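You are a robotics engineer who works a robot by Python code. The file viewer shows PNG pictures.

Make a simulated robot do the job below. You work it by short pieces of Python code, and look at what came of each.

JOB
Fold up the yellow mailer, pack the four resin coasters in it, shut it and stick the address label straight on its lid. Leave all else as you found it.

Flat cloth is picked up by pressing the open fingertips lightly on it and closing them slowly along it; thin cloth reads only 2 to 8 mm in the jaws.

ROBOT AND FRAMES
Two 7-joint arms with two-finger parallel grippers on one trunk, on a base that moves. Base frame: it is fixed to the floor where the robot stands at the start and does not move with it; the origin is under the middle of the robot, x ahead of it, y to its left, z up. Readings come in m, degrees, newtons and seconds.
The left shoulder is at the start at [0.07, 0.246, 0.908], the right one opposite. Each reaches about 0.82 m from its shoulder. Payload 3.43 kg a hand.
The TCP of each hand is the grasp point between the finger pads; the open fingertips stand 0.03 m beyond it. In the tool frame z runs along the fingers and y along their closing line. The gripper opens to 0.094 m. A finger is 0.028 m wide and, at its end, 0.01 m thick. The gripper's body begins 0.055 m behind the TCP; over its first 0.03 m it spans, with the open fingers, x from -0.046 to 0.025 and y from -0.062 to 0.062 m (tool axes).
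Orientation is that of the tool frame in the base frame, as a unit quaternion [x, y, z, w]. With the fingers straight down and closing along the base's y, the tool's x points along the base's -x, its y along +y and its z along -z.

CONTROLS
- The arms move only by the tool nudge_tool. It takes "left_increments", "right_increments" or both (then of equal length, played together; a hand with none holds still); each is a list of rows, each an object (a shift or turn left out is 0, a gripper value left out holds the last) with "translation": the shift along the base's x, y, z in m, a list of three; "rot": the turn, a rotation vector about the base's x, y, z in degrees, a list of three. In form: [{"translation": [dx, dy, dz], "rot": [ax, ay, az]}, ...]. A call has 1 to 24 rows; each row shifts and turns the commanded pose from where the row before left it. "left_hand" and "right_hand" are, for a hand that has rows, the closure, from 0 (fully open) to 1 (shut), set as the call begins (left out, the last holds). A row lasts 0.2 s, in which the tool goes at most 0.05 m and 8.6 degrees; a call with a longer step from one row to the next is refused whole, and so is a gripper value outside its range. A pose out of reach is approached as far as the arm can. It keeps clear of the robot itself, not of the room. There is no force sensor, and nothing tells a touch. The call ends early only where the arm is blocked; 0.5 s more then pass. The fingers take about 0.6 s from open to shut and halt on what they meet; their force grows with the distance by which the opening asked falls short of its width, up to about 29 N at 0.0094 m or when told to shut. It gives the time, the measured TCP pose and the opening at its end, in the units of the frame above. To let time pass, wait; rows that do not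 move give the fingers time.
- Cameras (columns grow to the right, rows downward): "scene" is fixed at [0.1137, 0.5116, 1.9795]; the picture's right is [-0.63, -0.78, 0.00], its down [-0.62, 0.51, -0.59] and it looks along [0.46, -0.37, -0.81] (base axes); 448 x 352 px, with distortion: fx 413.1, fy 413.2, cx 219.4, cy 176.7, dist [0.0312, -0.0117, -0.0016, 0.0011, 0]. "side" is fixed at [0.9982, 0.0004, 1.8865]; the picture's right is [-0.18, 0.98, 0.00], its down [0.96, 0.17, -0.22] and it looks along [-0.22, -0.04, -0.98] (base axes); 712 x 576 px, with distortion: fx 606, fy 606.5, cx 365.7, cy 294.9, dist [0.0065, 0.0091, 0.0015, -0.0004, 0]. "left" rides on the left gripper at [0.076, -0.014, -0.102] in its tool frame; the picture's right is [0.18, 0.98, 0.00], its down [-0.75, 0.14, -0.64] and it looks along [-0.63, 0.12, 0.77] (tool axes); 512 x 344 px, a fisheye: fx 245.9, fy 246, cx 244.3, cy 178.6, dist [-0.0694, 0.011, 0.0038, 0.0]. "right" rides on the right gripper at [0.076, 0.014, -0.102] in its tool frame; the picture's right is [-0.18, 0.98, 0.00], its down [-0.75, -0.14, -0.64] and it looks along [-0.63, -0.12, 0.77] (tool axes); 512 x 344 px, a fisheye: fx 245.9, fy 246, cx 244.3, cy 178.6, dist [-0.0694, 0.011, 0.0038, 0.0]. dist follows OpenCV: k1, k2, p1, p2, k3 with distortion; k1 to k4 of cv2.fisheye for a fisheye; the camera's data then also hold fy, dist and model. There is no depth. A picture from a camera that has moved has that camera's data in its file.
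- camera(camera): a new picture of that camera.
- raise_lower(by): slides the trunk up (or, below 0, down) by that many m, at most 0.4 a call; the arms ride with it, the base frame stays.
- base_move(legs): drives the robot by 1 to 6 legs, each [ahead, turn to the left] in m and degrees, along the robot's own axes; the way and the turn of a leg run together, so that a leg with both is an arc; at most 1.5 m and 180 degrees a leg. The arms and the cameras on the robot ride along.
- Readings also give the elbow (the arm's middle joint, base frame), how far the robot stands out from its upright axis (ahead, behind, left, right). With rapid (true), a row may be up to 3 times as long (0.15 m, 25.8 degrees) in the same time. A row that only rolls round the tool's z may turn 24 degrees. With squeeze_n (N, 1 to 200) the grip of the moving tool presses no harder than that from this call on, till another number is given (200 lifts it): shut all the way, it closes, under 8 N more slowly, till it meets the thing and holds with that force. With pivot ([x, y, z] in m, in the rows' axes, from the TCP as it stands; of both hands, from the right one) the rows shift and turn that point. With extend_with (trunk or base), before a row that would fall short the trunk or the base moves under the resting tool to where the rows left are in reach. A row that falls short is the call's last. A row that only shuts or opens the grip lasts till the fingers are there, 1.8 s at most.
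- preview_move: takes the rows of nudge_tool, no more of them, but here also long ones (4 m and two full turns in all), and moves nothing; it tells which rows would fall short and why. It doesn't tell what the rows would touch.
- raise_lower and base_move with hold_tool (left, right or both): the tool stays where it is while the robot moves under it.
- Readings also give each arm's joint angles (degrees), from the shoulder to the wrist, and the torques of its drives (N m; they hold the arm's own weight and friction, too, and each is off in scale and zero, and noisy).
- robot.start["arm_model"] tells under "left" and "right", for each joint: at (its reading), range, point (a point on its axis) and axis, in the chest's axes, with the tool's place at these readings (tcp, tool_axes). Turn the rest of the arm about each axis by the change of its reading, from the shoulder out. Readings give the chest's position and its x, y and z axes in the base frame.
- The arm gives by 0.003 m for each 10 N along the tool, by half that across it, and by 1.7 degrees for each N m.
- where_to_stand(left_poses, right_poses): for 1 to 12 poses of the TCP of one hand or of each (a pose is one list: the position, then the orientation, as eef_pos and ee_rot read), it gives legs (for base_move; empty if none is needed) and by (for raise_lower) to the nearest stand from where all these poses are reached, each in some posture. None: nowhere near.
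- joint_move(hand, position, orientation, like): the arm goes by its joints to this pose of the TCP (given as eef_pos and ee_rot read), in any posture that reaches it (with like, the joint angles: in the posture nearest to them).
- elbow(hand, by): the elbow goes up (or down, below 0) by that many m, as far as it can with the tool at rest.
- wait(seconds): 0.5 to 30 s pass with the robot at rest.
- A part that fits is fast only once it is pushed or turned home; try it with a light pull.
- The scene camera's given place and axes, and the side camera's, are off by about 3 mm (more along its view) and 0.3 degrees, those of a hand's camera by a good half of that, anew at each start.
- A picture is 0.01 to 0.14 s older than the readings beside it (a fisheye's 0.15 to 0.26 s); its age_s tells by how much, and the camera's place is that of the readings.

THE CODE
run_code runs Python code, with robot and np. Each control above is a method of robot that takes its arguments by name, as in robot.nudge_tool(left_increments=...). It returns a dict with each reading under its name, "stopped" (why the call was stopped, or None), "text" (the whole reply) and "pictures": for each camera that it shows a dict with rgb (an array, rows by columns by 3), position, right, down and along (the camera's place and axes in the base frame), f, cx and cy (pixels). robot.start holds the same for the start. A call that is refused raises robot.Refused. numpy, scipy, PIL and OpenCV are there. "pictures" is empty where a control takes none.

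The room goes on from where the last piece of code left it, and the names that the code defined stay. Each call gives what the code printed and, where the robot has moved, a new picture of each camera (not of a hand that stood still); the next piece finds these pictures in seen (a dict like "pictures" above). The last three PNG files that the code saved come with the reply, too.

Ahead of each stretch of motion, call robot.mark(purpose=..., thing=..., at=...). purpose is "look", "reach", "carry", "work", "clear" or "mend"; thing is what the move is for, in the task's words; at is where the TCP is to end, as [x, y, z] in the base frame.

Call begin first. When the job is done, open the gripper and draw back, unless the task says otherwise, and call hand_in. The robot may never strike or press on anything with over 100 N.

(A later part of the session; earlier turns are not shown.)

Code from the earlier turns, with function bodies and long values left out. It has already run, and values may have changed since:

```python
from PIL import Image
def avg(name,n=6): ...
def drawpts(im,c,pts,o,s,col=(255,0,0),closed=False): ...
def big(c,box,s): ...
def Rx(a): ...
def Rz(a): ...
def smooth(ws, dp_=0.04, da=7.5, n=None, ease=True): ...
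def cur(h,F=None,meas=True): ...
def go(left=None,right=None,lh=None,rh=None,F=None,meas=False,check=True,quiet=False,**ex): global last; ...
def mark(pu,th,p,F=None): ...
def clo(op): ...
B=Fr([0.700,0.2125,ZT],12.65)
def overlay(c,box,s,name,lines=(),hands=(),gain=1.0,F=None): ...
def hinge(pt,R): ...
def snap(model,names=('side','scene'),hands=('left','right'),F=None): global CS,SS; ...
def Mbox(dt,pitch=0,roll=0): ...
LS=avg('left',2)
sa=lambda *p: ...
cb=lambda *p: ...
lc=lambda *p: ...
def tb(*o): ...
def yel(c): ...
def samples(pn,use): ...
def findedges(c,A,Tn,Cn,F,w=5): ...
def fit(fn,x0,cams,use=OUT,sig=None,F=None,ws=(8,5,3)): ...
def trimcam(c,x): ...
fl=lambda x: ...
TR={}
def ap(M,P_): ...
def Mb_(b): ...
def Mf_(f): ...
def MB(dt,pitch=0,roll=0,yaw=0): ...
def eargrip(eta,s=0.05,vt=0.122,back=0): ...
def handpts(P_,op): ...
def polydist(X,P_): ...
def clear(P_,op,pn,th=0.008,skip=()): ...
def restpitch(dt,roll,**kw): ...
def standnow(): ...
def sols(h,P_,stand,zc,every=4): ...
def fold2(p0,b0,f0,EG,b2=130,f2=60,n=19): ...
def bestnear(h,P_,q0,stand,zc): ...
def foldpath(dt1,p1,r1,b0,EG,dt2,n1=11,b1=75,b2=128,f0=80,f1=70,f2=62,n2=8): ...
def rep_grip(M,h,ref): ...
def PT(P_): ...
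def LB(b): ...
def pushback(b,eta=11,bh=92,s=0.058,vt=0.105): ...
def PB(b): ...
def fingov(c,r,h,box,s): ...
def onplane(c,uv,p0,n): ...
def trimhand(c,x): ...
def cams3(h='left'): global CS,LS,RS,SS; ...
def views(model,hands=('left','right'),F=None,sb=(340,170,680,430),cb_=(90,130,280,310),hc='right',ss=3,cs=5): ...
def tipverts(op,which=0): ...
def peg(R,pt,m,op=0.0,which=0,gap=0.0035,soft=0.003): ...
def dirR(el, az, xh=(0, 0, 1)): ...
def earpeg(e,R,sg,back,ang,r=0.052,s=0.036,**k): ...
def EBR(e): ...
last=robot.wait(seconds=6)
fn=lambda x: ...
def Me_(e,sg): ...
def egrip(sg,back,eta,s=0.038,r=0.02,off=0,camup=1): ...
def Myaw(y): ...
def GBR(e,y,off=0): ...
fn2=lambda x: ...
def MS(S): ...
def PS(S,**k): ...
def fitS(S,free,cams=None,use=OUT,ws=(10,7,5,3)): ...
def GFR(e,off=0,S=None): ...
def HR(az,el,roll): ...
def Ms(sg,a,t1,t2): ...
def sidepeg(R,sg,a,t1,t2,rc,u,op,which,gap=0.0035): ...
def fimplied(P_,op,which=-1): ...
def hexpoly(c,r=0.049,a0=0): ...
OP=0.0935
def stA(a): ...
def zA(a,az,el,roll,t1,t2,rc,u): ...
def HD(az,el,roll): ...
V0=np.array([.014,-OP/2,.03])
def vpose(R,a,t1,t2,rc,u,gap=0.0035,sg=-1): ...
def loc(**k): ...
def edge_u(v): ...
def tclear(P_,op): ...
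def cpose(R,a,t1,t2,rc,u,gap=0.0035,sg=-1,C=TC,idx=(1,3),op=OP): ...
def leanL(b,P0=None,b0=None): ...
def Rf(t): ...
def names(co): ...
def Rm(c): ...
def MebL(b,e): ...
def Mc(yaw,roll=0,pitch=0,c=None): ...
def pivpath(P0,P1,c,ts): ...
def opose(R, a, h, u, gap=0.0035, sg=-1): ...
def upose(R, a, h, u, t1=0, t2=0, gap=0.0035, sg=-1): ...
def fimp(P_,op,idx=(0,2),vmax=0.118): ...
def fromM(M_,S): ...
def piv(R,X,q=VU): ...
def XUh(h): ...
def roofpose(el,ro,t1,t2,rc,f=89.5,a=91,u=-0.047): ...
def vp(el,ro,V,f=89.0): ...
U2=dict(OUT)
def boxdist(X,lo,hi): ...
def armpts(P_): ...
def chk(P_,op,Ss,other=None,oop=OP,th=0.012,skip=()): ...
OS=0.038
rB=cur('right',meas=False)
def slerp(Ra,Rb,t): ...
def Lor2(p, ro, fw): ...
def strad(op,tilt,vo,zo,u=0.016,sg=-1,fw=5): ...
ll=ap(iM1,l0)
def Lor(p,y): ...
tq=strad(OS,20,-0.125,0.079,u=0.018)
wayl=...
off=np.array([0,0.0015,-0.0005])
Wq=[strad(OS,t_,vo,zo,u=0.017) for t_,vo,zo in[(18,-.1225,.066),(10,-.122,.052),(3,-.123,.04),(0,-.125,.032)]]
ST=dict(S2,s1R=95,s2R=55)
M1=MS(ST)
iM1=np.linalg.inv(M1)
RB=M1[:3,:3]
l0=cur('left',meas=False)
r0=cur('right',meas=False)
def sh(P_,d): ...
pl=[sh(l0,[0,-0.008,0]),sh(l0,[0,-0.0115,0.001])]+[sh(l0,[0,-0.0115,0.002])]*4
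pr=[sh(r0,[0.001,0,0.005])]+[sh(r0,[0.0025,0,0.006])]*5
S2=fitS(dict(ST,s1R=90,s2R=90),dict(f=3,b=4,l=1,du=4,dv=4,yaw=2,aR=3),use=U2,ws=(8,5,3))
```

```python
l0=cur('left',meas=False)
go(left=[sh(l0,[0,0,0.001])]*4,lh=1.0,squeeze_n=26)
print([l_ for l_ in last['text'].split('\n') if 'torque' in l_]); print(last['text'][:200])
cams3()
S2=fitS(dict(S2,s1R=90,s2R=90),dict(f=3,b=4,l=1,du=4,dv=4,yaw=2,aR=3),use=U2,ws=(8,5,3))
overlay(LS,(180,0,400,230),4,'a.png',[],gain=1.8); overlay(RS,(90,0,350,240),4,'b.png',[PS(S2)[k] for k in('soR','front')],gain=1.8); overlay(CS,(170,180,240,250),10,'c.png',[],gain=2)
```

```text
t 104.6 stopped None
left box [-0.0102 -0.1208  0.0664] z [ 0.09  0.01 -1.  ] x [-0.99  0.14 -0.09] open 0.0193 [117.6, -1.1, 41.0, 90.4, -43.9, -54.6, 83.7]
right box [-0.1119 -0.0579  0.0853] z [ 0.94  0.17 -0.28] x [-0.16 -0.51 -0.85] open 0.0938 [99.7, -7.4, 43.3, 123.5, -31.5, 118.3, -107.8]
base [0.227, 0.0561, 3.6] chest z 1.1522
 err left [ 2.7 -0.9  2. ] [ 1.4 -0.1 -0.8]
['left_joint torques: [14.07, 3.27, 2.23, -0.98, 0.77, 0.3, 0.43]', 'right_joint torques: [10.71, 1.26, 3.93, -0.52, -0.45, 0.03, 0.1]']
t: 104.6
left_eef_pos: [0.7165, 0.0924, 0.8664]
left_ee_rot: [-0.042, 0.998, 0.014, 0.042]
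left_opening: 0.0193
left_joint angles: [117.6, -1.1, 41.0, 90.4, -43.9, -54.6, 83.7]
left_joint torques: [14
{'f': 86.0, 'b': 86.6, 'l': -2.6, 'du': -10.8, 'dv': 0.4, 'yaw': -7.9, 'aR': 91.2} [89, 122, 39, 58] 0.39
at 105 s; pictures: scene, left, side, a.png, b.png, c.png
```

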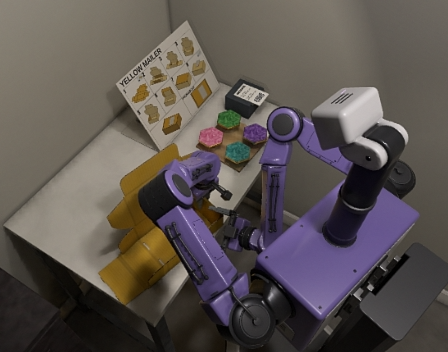

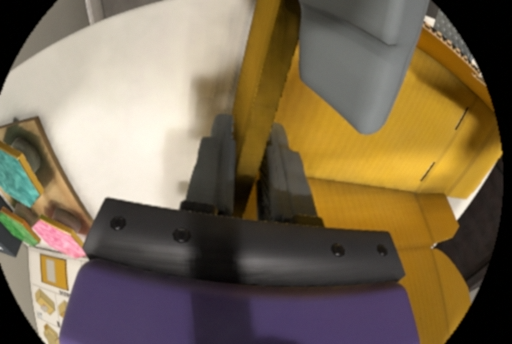

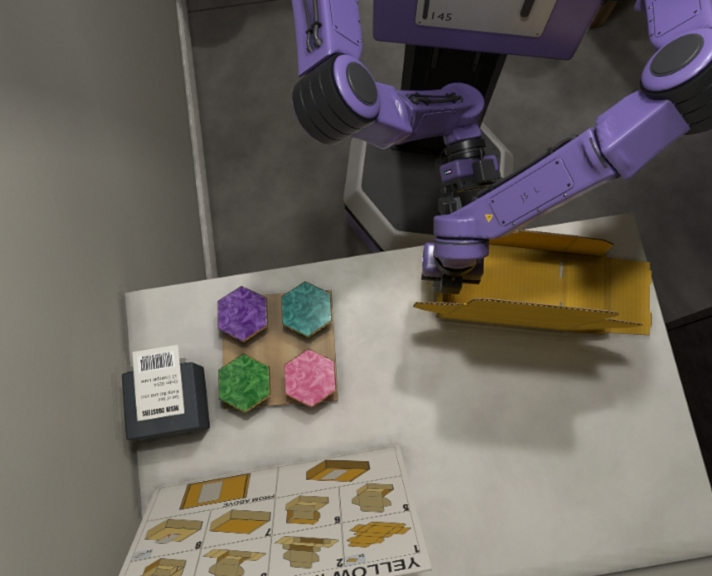

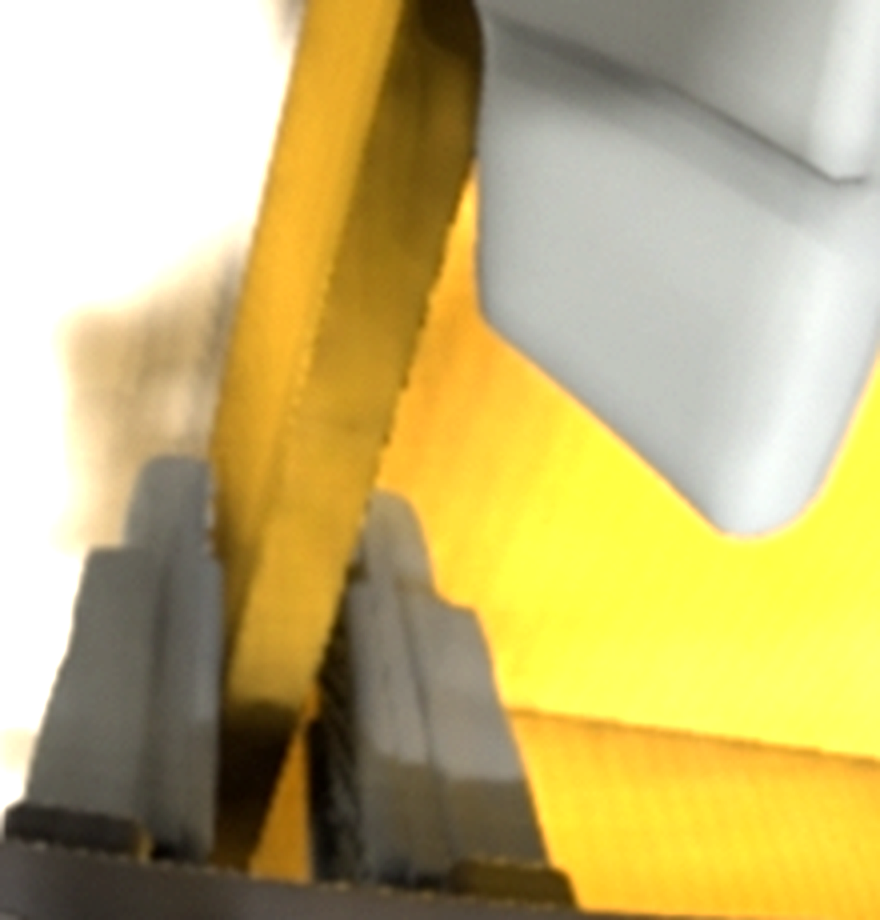

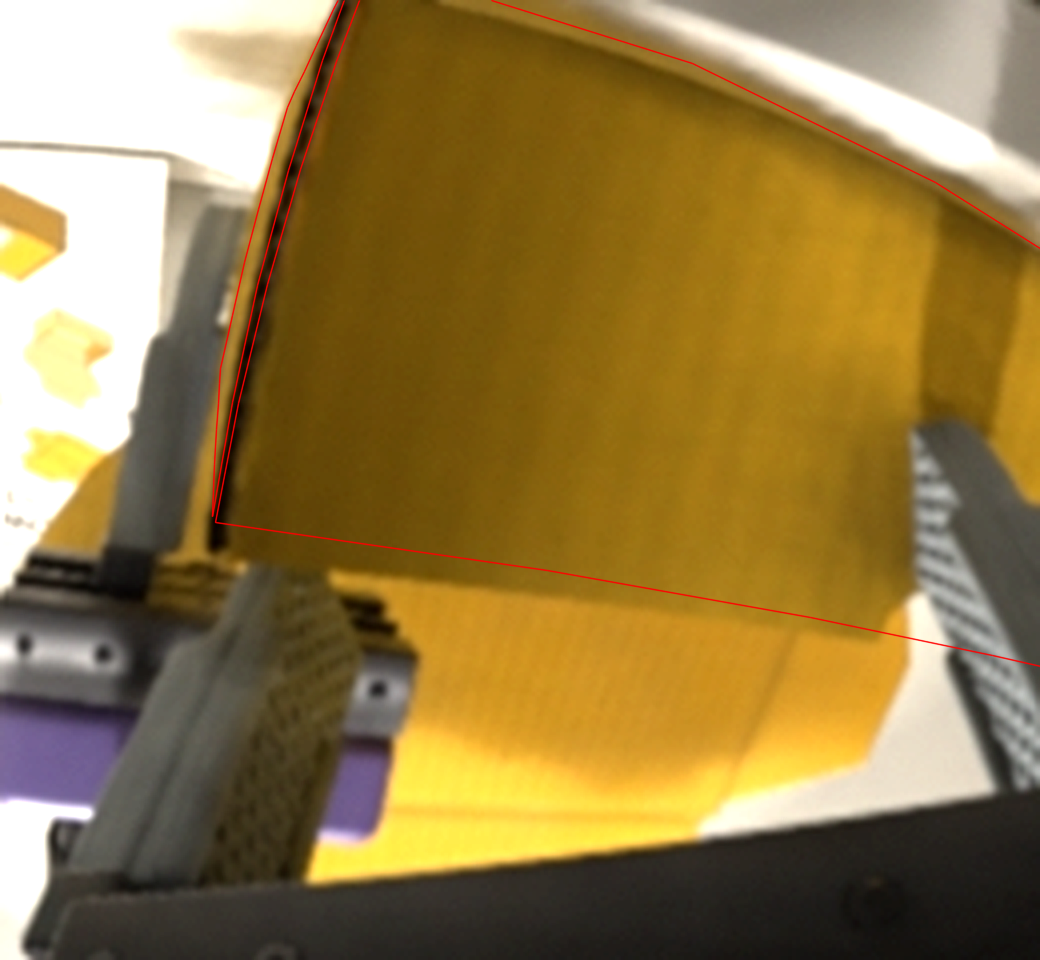

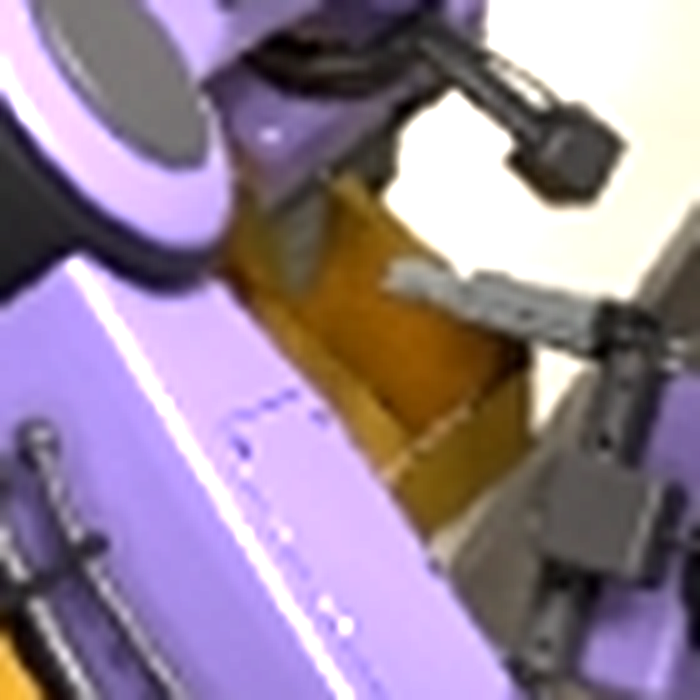

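```python
ST=dict(S2); M1=MS(ST); iM1=np.linalg.inv(M1); RB=M1[:3,:3]
CS=trimcam(avg('scene',12),TR['scene']); LS=trimhand(avg('left',6),TR['left'])
def Lw(pts): return np.array(pts,float)@M1[:3,:3].T+M1[:3,3]
def ovl(c,box,s,name,lines,gain=1.0,gamma=1.0,cols=((255,0,0),(0,255,255),(0,0,255),(255,0,255),(0,255,0),(255,255,255))):
    im=(255*np.clip(big(c,box,s)*float(gain)/255,0,1)**gamma).astype(np.uint8); raw=im.copy()
    for i,e in enumerate(lines):
        e=np.array(e,float); e=np.vstack([np.linspace(a_,b_,10) for a_,b_ in zip(e[:-1],e[1:])]); drawpts(im,c,B.w(e),box[:2],s,cols[i%len(cols)])
    Image.fromarray(np.hstack([raw,im])).save(name)
ovl(CS,(180,195,230,240),14,'a.png',[Lw([[-.07,v_,.003],[.07,v_,.003]]) for v_ in(-.108,-.098,-.088)]+[Lw([[-.07,-.108,.079],[.07,-.108,.079]])],gain=2.2,gamma=0.8)
ovl(LS,(200,0,330,220),5,'b.png',[Lw([[-.07,-.1175,.0],[.07,-.1175,.0]]),Lw([[-.07,-.1175,.079],[.07,-.1175,.079]]),Lw([[-.07,-.107,.079],[.07,-.107,.079]])],gain=1.7)
q=ap(iM1,cur('left')); print(q[0].round(4),q[1].round(3)); print('cam',(iM1@np.r_[B.l(LS['position']),1]).round(4))
```

```text
[ 0.0165 -0.1097  0.0664] [[-0.996 -0.002  0.085]
 [-0.     1.     0.025]
 [-0.085  0.024 -0.996]]
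cam [-0.0674 -0.1279  0.1554  1.    ]
at 105 s; pictures: a.png, b.png
```

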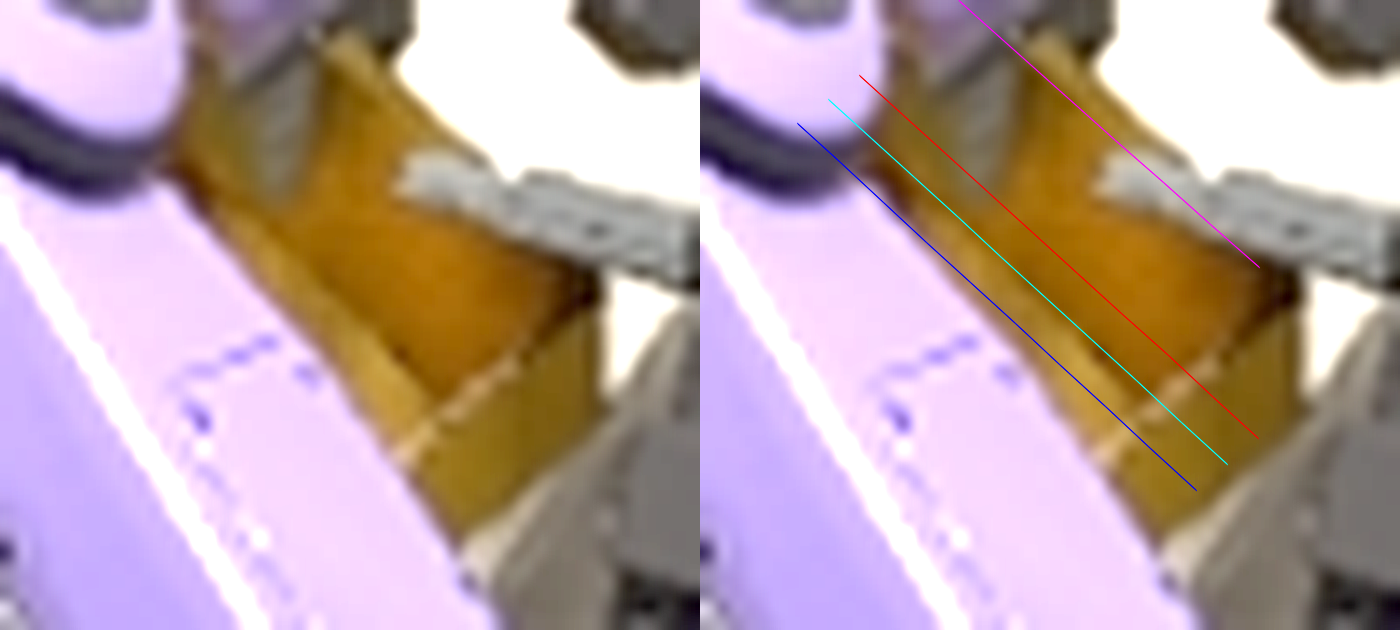

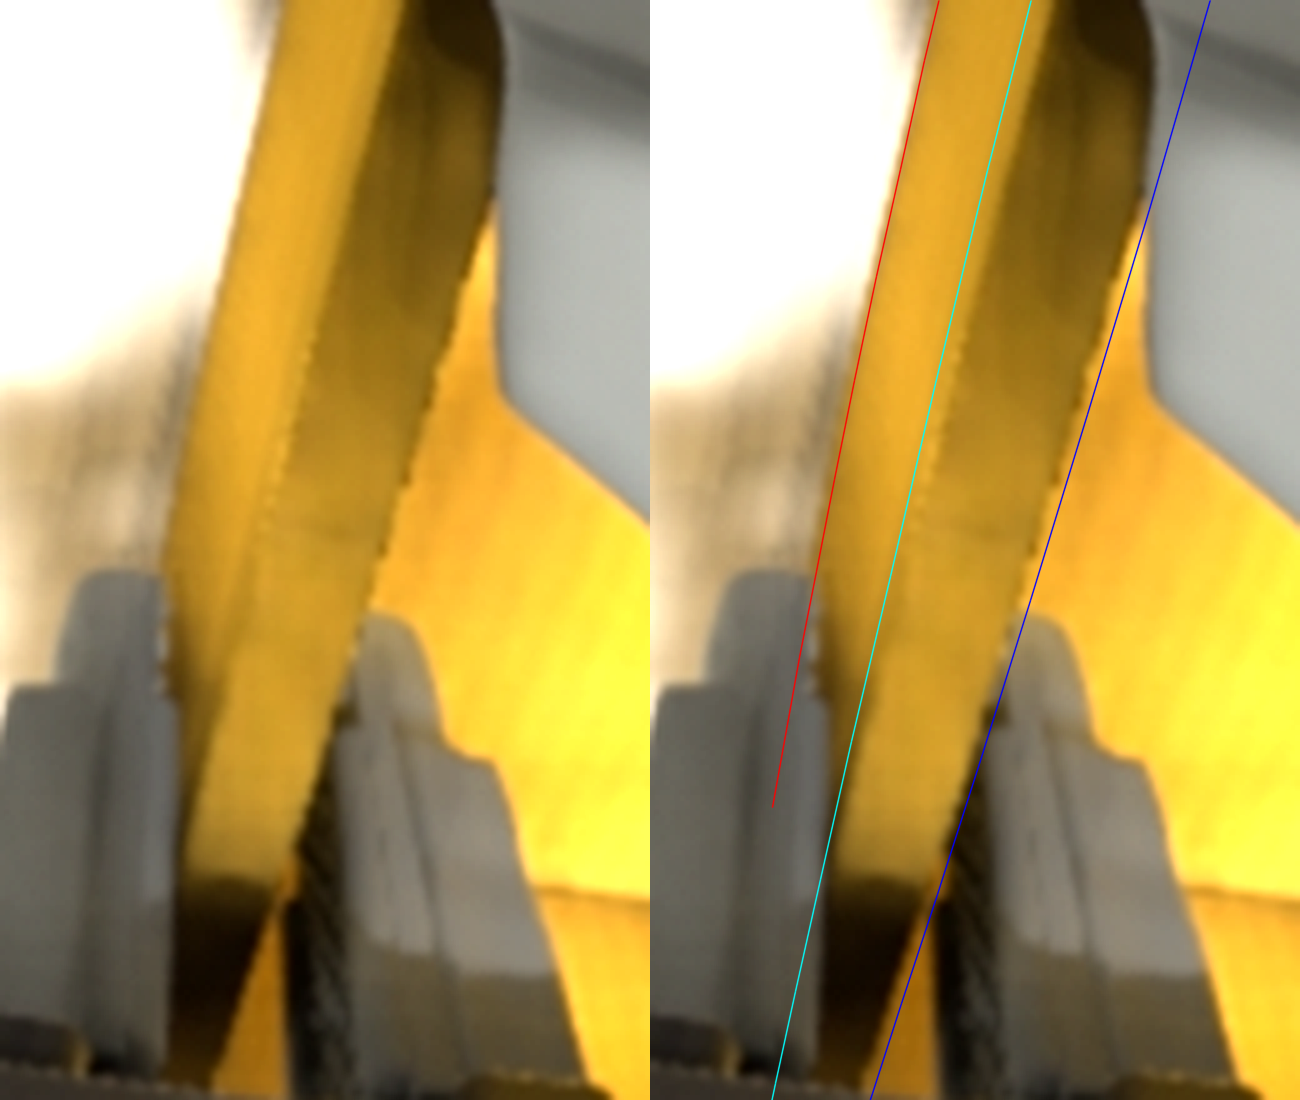

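```python
l0=cur('left',meas=False)
def rollabout(P_,ang,pt): return ap(M1@hinge(pt,Rx(ang))@iM1,P_)
pt_=[0.016,-0.119,0.02]
pl=[rollabout(l0,a_,pt_) for a_ in(1.5,3,4.5,4.5)]
go(left=pl,lh=1.0,squeeze_n=200)
print([l_ for l_ in last['text'].split('\n') if 'torque' in l_])
cams3(); CS=trimcam(avg('scene',10),TR['scene'])
S2=fitS(ST,dict(f=3,b=4,l=1,du=4,dv=4,dz=3,roll=3,yaw=2,aR=3),use=U2,ws=(8,5,3))
M2_=MS(S2)
def Lw(pts,M_=None): M_=M1 if M_ is None else M_; return np.array(pts,float)@M_[:3,:3].T+M_[:3,3]
ovl(CS,(180,195,230,240),14,'a.png',[Lw([[-.07,v_,.003],[.07,v_,.003]],M2_) for v_ in(-.108,-.098,-.088)]+[Lw([[-.07,-.108,.079],[.07,-.108,.079]],M2_)],gain=2.2,gamma=0.8)
```

```text
t 105.6 stopped None
left box [-0.0108 -0.1218  0.0641] z [ 0.09  0.06 -0.99] x [-0.99  0.13 -0.08] open 0.0153 [117.5, -3.7, 40.6, 88.4, -41.9, -57.5, 84.9]
right box [-0.1115 -0.0579  0.0851] z [ 0.94  0.17 -0.28] x [-0.16 -0.51 -0.85] open 0.0934 [99.8, -7.4, 43.4, 123.5, -31.4, 118.3, -107.9]
base [0.2269, 0.0561, 3.6] chest z 1.1521
 err left [ 2.5  1.6 -0.9] [-0.3  0.3 -0.4]
['left_joint torques: [15.84, 2.95, 3.31, -1.52, 0.57, -0.08, 0.39]', 'right_joint torques: [11.46, 1.08, 4.37, -0.29, -0.9, -0.1, 0.18]']
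{'f': 86.3, 'b': 84.7, 'l': -1.3, 'du': -11.3, 'dv': 2.1, 'dz': -0.9, 'roll': 0.2, 'yaw': -7.9, 'aR': 90.4} [82, 122, 42, 60] 0.4
at 106 s; pictures: scene, left, side, a.png
```

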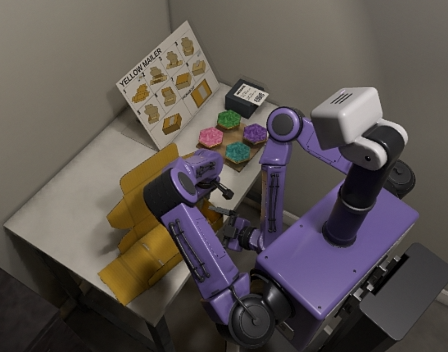

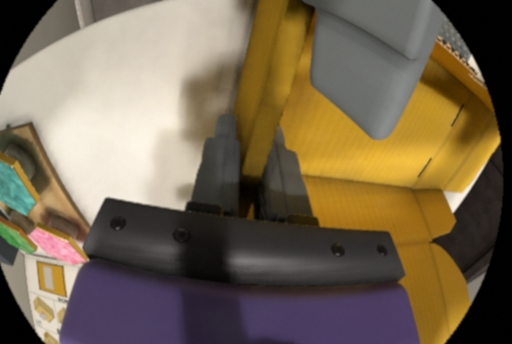

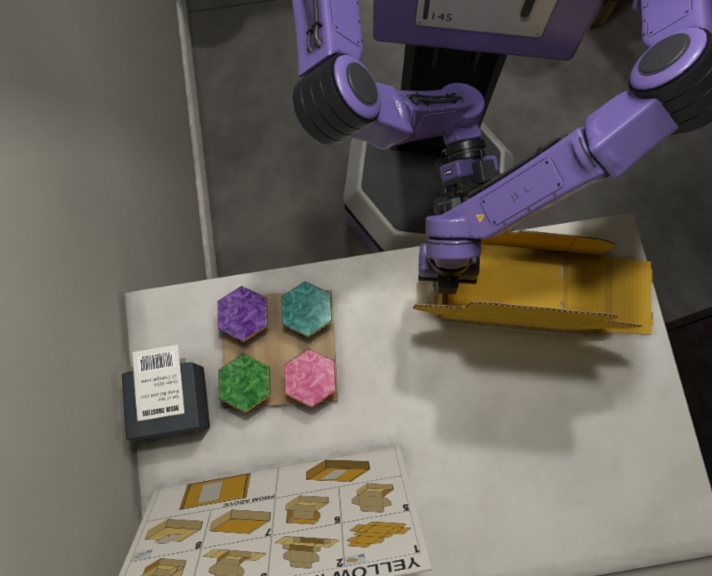

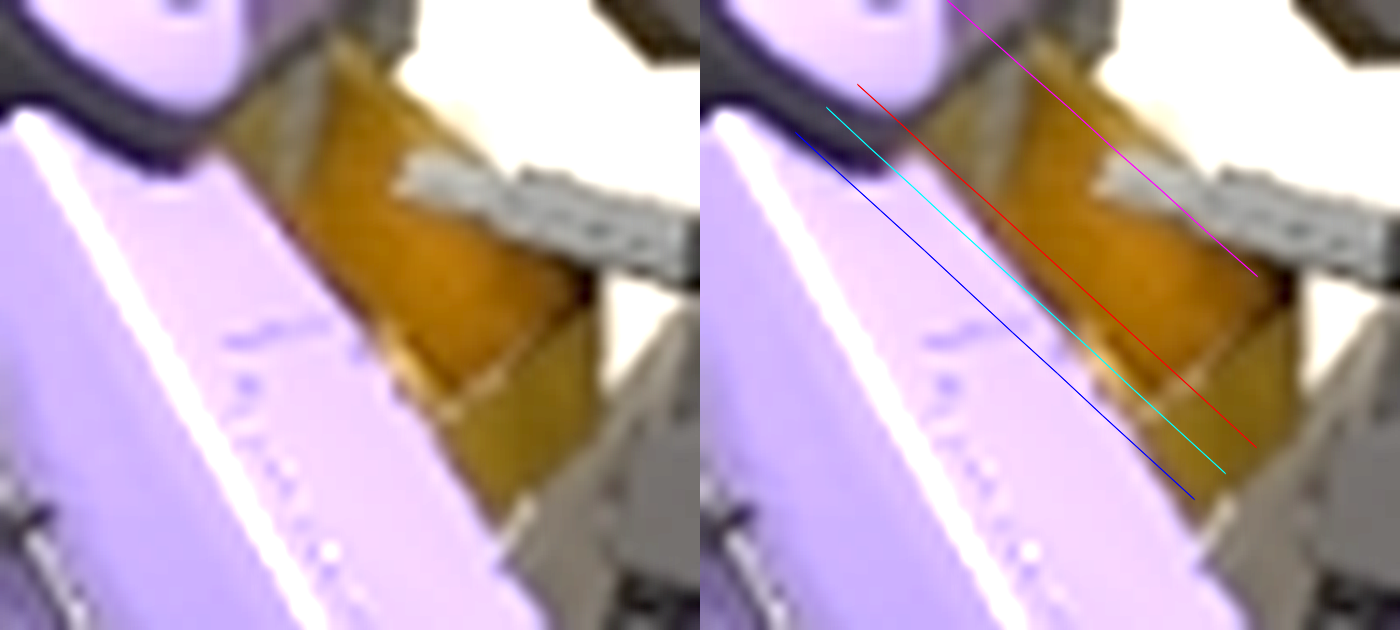

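```python
l0=cur('left',meas=False)
pt_=[0.016,-0.1145,0.045]
go(left=[sh(rollabout(l0,a_,pt_),[0,0,-0.002*i_]) for i_,a_ in enumerate((-1,-4,-7))],lh=1.0,squeeze_n=3)
l1=cur('left',meas=False)
go(left=[rollabout(l1,a_,pt_) for a_ in(0,1,2,2.7,2.7)],lh=1.0,squeeze_n=200)
print([l_ for l_ in last['text'].split('\n') if 'torque' in l_])
cams3(); CS=trimcam(avg('scene',10),TR['scene'])
S2=fitS(ST,dict(f=3,b=4,l=1,du=4,dv=4,dz=3,roll=3,yaw=2,aR=3),use=U2,ws=(8,5,3))
M2_=MS(S2)
ovl(CS,(180,195,230,240),14,'a.png',[Lw([[-.07,v_,.003],[.07,v_,.003]],M2_) for v_ in(-.108,-.098,-.088)]+[Lw([[-.07,-.108,.079],[.07,-.108,.079]],M2_)],gain=2.2,gamma=0.8)
q=ap(np.linalg.inv(M2_),cur('left')); print(q[0].round(4),q[1][:,2].round(3))
```

```text
t 106.8 stopped None
left box [-0.0121 -0.1236  0.0615] z [ 0.08 -0.04 -1.  ] x [-0.99  0.12 -0.08] open 0.0188 [117.0, 1.1, 41.3, 91.8, -45.9, -50.7, 83.1]
right box [-0.1119 -0.0577  0.0853] z [ 0.95  0.17 -0.28] x [-0.16 -0.51 -0.85] open 0.0937 [99.8, -7.4, 43.5, 123.5, -31.3, 118.3, -107.9]
base [0.227, 0.0561, 3.6] chest z 1.152
 err left [ 1.  -2.6  0.8] [ 0.6  0.1 -0.1]
t 107.8 stopped None
left box [-0.0119 -0.1234  0.0617] z [ 0.08 -0.01 -1.  ] x [-0.99  0.13 -0.08] open 0.0124 [117.1, -0.2, 41.1, 90.9, -44.8, -52.7, 83.3]
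right box [-0.112  -0.0577  0.0852] z [ 0.94  0.17 -0.28] x [-0.16 -0.51 -0.85] open 0.0937 [99.9, -7.3, 43.4, 123.6, -31.4, 118.2, -107.9]
base [0.2269, 0.0561, 3.6] chest z 1.1519
 err left [ 1.2 -1.7  0.9] [-0.4  0.2 -0.5]
['left_joint torques: [15.08, 2.96, 1.86, -0.99, 0.39, -0.33, 0.18]', 'right_joint torques: [10.9, 1.84, 3.84, -0.83, -0.44, 0.15, 0.1]']
{'f': 86.6, 'b': 85.7, 'l': -2.6, 'du': -10.7, 'dv': 3.7, 'dz': -2.7, 'roll': 0.7, 'yaw': -7.9, 'aR': 91.5} [83, 128, 42, 61] 0.38
[ 0.0156 -0.115   0.0658] [ 0.084 -0.016 -0.996]
at 108 s; pictures: scene, left, side, a.png
```

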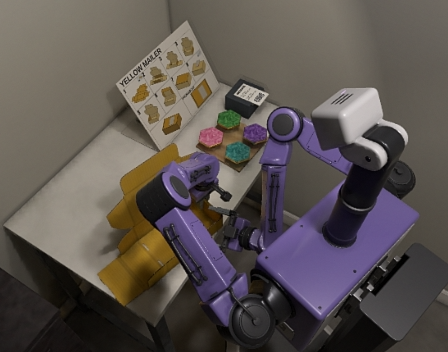

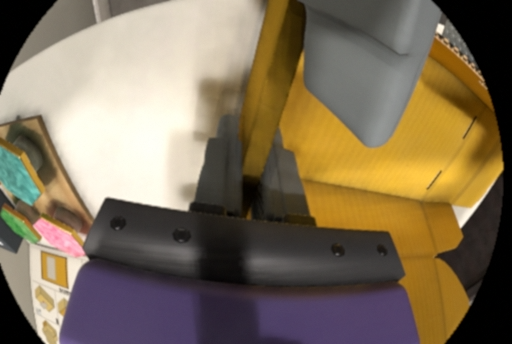

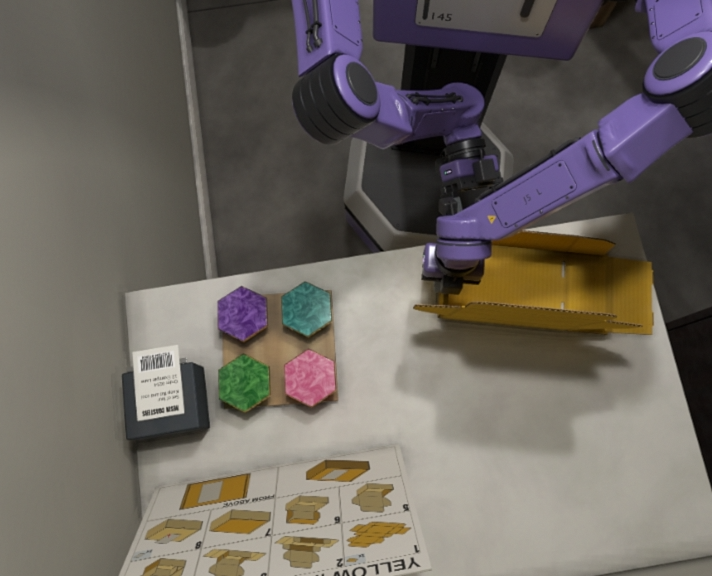

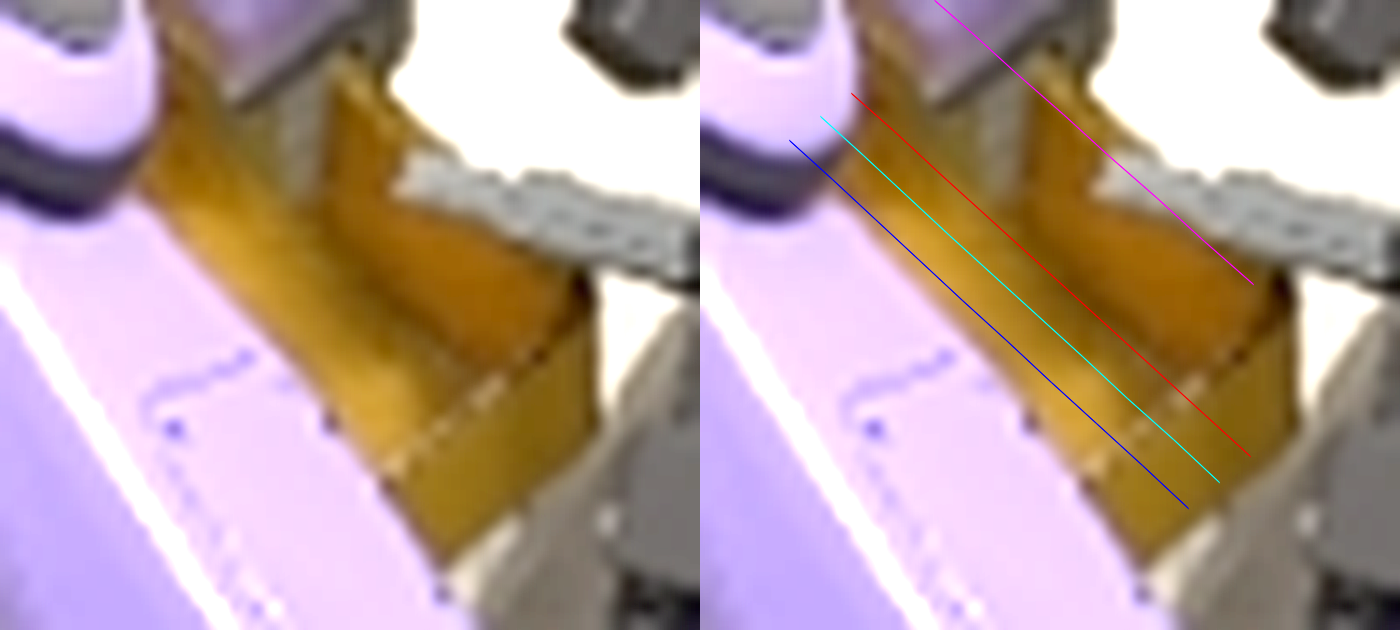

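```python
print(last['text']); print(last.keys())
S2=fitS(dict(ST,dz=0,roll=0),dict(f=3,b=4,l=1,du=4,dv=4,yaw=2,aR=3),use=U2,ws=(8,5,3)); ST=dict(S2,s1R=90,s2R=90)
M1=MS(ST); iM1=np.linalg.inv(M1); RB=M1[:3,:3]
q=ap(iM1,cur('right')); print('V0',(q[0]+q[1]@V0).round(4),'Vb',(q[0]+q[1]@(V0+[0,-.01,0])).round(4),fimp(q,OP))
ovl(RS,(110,90,230,190),6,'b.png',[Lw([[-.075,-.1175,.0],[-.075,-.1175,.079],[-.075,-.107,.079]]),Lw([[-.07,-.107,.079],[.07,-.107,.079]])],gain=2.0)
ovl(LS,(200,0,330,220),5,'a.png',[Lw([[-.07,-.1175,.0],[.07,-.1175,.0]]),Lw([[-.07,-.1175,.079],[.07,-.1175,.079]]),Lw([[-.07,-.107,.079],[.07,-.107,.079]])],gain=1.7)
```

```text
t: 107.8
left_eef_pos: [0.7154, 0.0895, 0.8617]
left_ee_rot: [-0.045, 0.998, 0.0, 0.042]
left_opening: 0.0124
left_joint angles: [117.1, -0.2, 41.1, 90.9, -44.8, -52.7, 83.3]
left_joint torques: [15.08, 2.96, 1.86, -0.99, 0.39, -0.33, 0.18]
left_elbow: [0.5461, 0.3027, 1.2627]
right_eef_pos: [0.6033, 0.1317, 0.8852]
right_ee_rot: [-0.344, 0.723, -0.027, 0.599]
right_opening: 0.0937
right_joint angles: [99.9, -7.3, 43.4, 123.6, -31.4, 118.2, -107.9]
right_joint torques: [10.9, 1.84, 3.84, -0.83, -0.44, 0.15, 0.1]
right_elbow: [0.5905, -0.1095, 1.1784]
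left joints allow a turn about the tool's z of: [280.0, -110.0]
trunk travel left (down, up): [-0.733, 0.107]
robot x, y, heading: [0.2269, 0.0561, 3.6]
stands out: [0.531, 0.272, 0.313, 0.309]
chest position: [0.2257, 0.0565, 1.1519]
chest axes: [[0.9981, 0.061, 0.0003], [-0.061, 0.9981, 0.0001], [-0.0003, -0.0001, 1.0]]
dict_keys(['stopped', 'text', 't', 'left_eef_pos', 'left_ee_rot', 'left_opening', 'left_joint angles', 'left_joint torques', 'left_elbow', 'right_eef_pos', 'right_ee_rot', 'right_opening', 'right_joint angles', 'right_joint torques', 'right_elbow', "left joints allow a turn about the tool's z of", 'trunk travel left (down, up)', 'robot x, y, heading', 'stands out', 'chest position', 'chest axes', 'pictures'])
{'f': 86.8, 'b': 85.4, 'l': -2.4, 'du': -10.7, 'dv': 2.6, 'yaw': -7.9, 'aR': 91.6} [88, 129, 41, 61] 0.44
V0 [-0.048 -0.099  0.086] Vb [-0.044  -0.107   0.0905] (np.float64(85.78164413670758), np.float64(0.06656871425938382))
at 108 s; pictures: b.png, a.png
```

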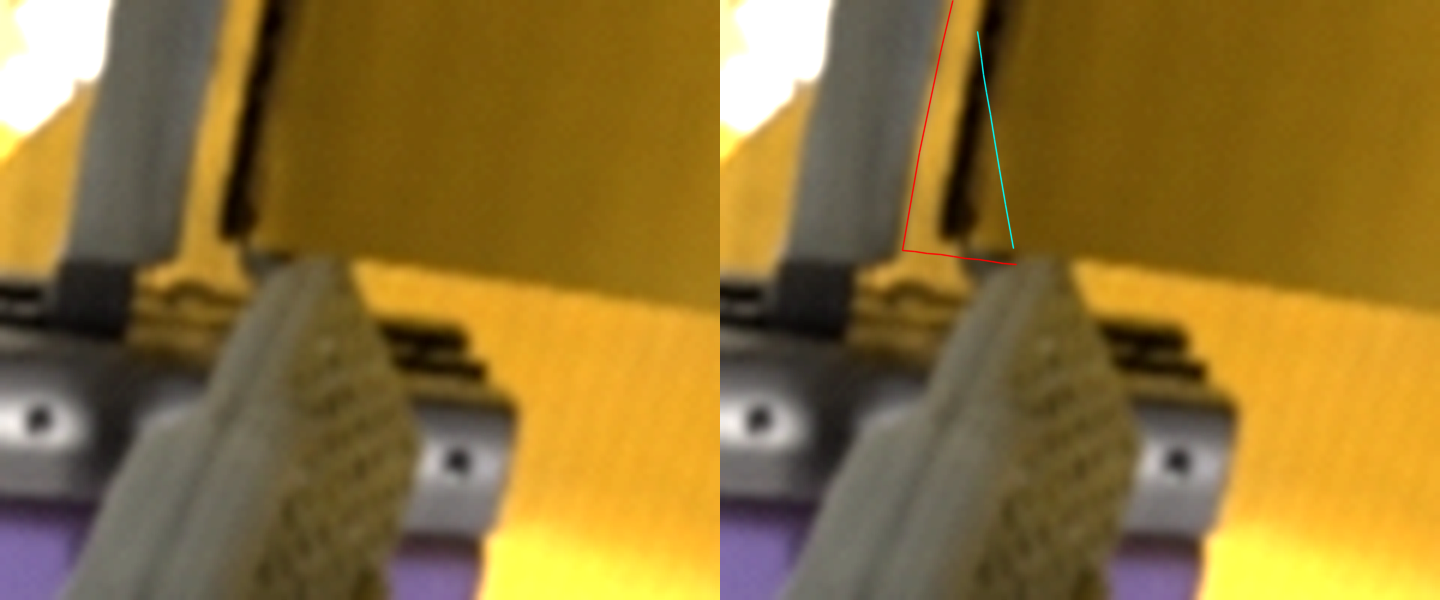

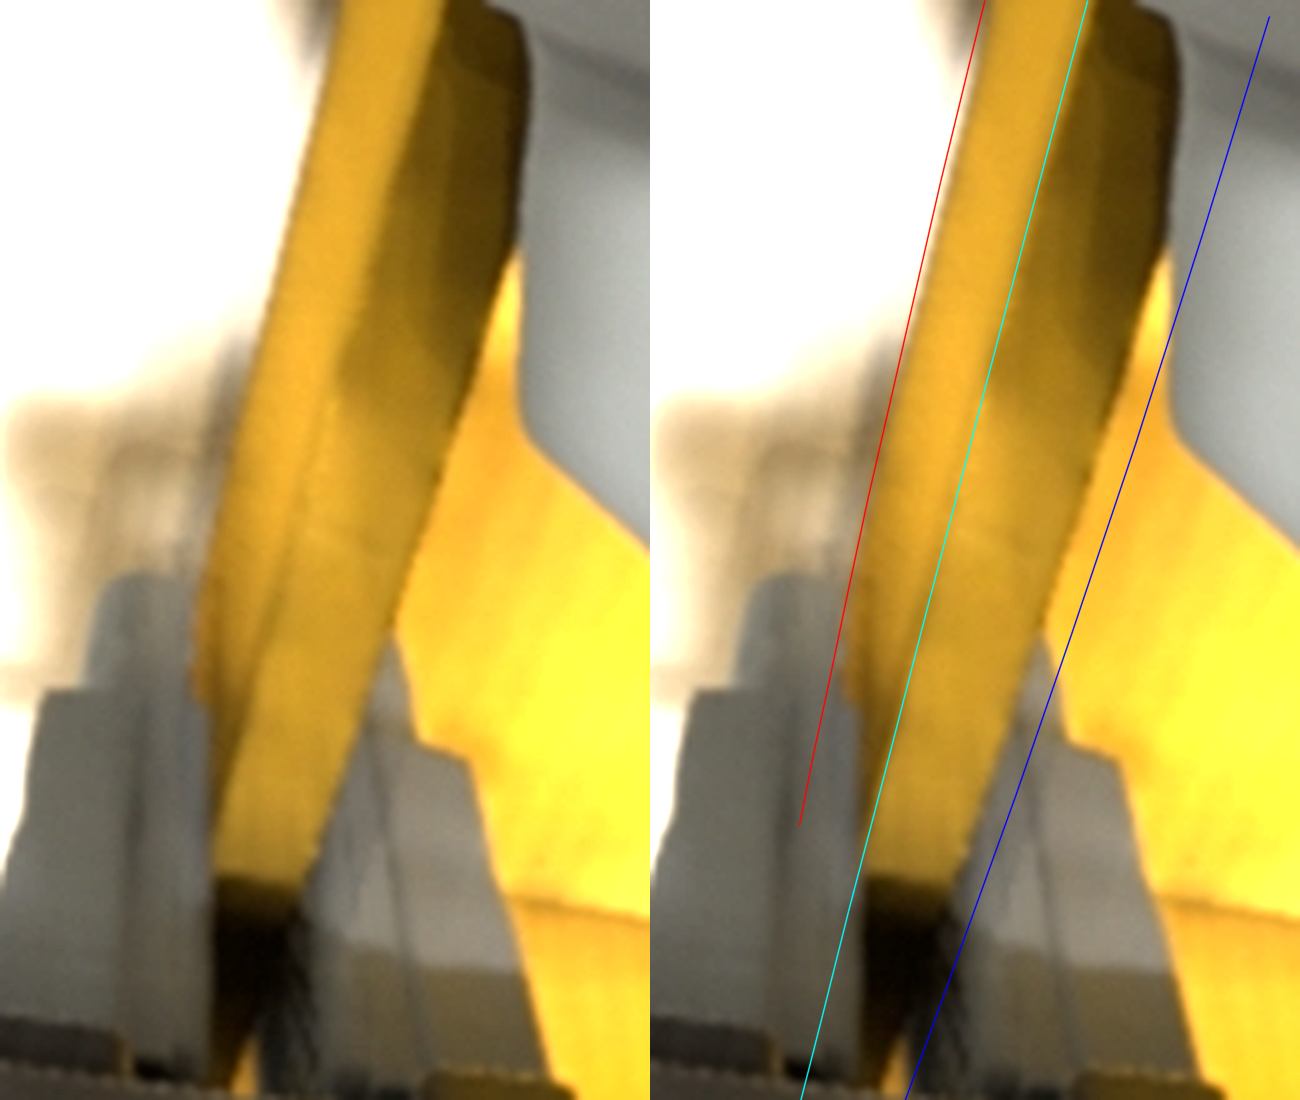

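```python
l0=cur('left',meas=False); r0=cur('right',meas=False)
pr=[sh(r0,[0,-0.008,0.0]),sh(r0,[0,-0.0125,-0.002]),sh(r0,[0,-0.0128,-0.006]),sh(r0,[0,-0.0128,-0.009]),sh(r0,[0,-0.0128,-0.0108]),sh(r0,[0,-0.0128,-0.0108])]
pl=[l0,l0,l0,sh(l0,[0,0,-0.001]),sh(l0,[0,0,-0.0025]),sh(l0,[0,0,-0.0025])]
mark('work','right inner wall of the mailer',pr[-1][0])
go(left=pl,right=pr,lh=1.0,squeeze_n=9)
print([l_ for l_ in last['text'].split('\n') if 'torque' in l_])
q=ap(iM1,cur('right')); print('V0',(q[0]+q[1]@V0).round(4))
cams3()
ovl(RS,(110,90,230,190),6,'b.png',[Lw([[-.075,-.1175,.0],[-.075,-.1175,.079],[-.075,-.107,.079]])],gain=2.0)
ovl(LS,(200,0,330,220),5,'a.png',[Lw([[-.07,-.1175,.0],[.07,-.1175,.0]]),Lw([[-.07,-.1175,.079],[.07,-.1175,.079]]),Lw([[-.07,-.107,.079],[.07,-.107,.079]])],gain=1.7)
```

```text
t 109.2 stopped None
left box [-0.0118 -0.12    0.0619] z [ 0.09 -0.01 -1.  ] x [-0.99  0.12 -0.09] open 0.0134 [117.2, -0.7, 40.6, 90.9, -45.2, -52.2, 83.9]
right box [-0.1131 -0.0693  0.0772] z [ 0.95  0.17 -0.26] x [-0.14 -0.52 -0.84] open 0.0938 [99.3, -7.4, 40.5, 123.6, -34.4, 120.0, -107.4]
base [0.227, 0.0561, 3.6] chest z 1.1546
 err left [1.4 1.7 3.6] [-0.3 -0.4 -0.1]
 err right [1.  1.2 4.2] [-0.7 -0.8  0.5]
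['left_joint torques: [12.68, 1.89, 2.41, 1.33, 0.84, -0.21, 0.24]', 'right_joint torques: [6.06, 0.51, 0.11, 0.61, 1.26, -0.3, 0.71]']
V0 [-0.0475 -0.1107  0.0793]
at 109 s; pictures: scene, right, side, b.png, a.png
```

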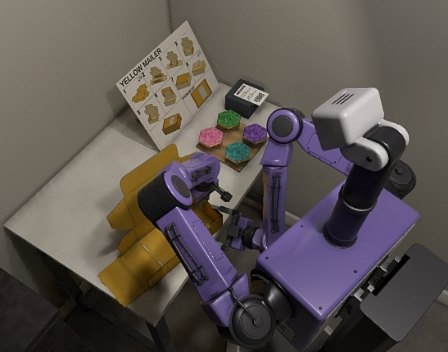

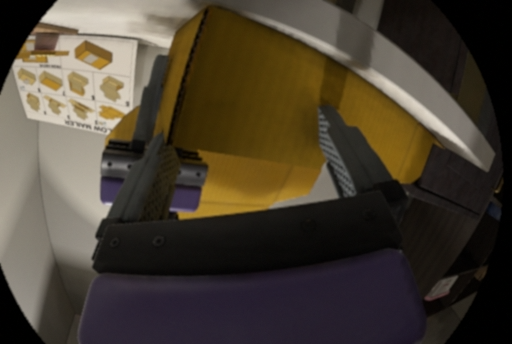

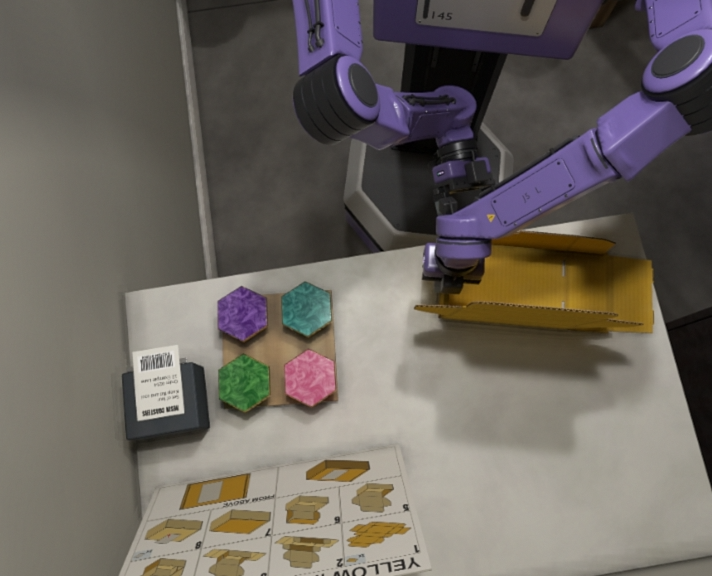

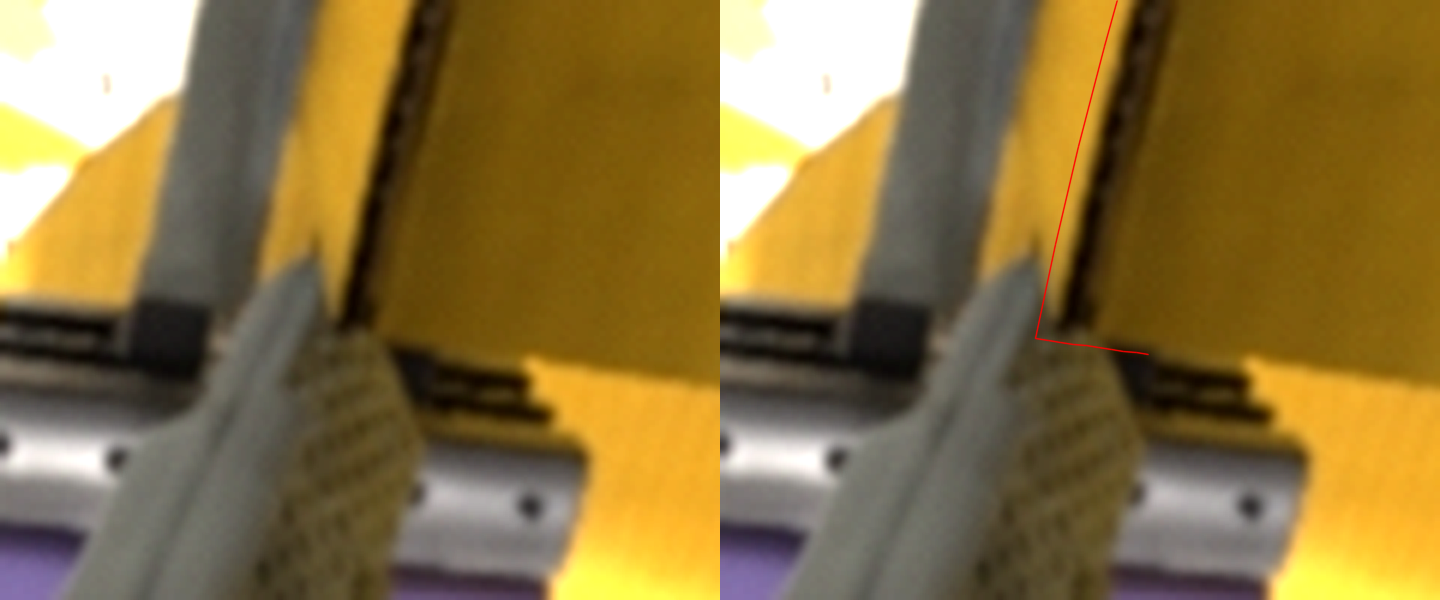

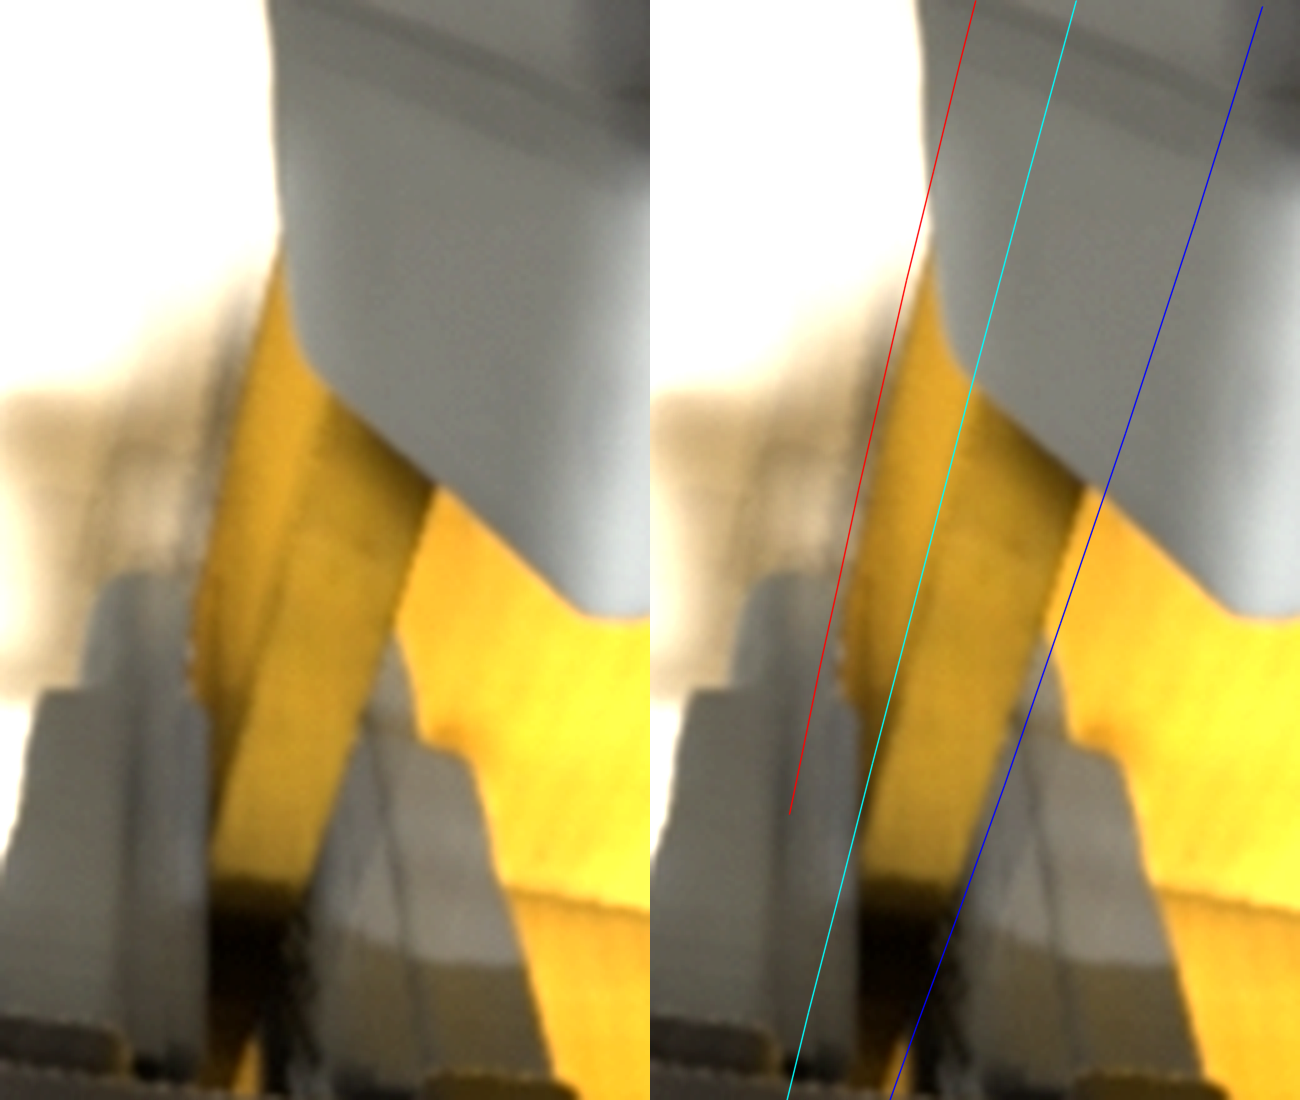

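```python
l0=cur('left',meas=False); r0=cur('right',meas=False)
pr=[sh(r0,[0,0,0.008]),sh(r0,[-0.012,0,0.018]),sh(r0,[-0.03,0.003,0.024]),sh(r0,[-0.04,0.005,0.026])]
pl=[l0,l0,sh(l0,[0,0,0.012]),sh(l0,[0,0,0.025])]
mark('clear','right side wall of the mailer',pl[-1][0])
go(left=pl,right=pr,lh=clo(0.04),squeeze_n=200)
cams3(); CS=trimcam(avg('scene',10),TR['scene'])
S2=fitS(ST,dict(f=3,b=4,l=1,du=4,dv=4,yaw=2,aR=3),use=U2,ws=(8,5,3)); M2_=MS(S2)
ovl(CS,(175,185,235,240),12,'a.png',[Lw([[-.07,v_,.003],[.07,v_,.003]],M2_) for v_ in(-.108,-.098,-.088)]+[Lw([[-.07,-.108,.079],[.07,-.108,.079]],M2_)],gain=2.2,gamma=0.8)
overlay(LS,(0,0,512,344),2,'b.png',list(PS(S2).values()),gain=1.3); overlay(RS,(0,0,512,344),2,'c.png',list(PS(S2).values()),gain=1.3)
```

```text
t 111.5 stopped None
left box [-0.0154 -0.1203  0.0828] z [ 0.08 -0.   -1.  ] x [-0.99  0.13 -0.08] open 0.0401 [119.7, 0.9, 42.7, 92.8, -43.6, -55.6, 84.8]
right box [-0.1542 -0.0588  0.0989] z [ 0.94  0.17 -0.28] x [-0.16 -0.51 -0.85] open 0.0937 [102.6, -11.8, 44.8, 129.8, -32.6, 129.3, -110.7]
base [0.227, 0.0561, 3.6] chest z 1.154
 err left [-2.3  1.4 -0.5] [ 0.3  0.1 -0.2]
 err right [-1.1  1.3 -0.1] [-0.2  0.4  0.2]
{'f': 79.9, 'b': 86.2, 'l': -3.9, 'du': -5.1, 'dv': -9.8, 'yaw': -8.9, 'aR': 91.0} [80, 105, 65, 65] 0.58
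at 111 s; pictures: scene, right, left, side, a.png, b.png, c.png
```

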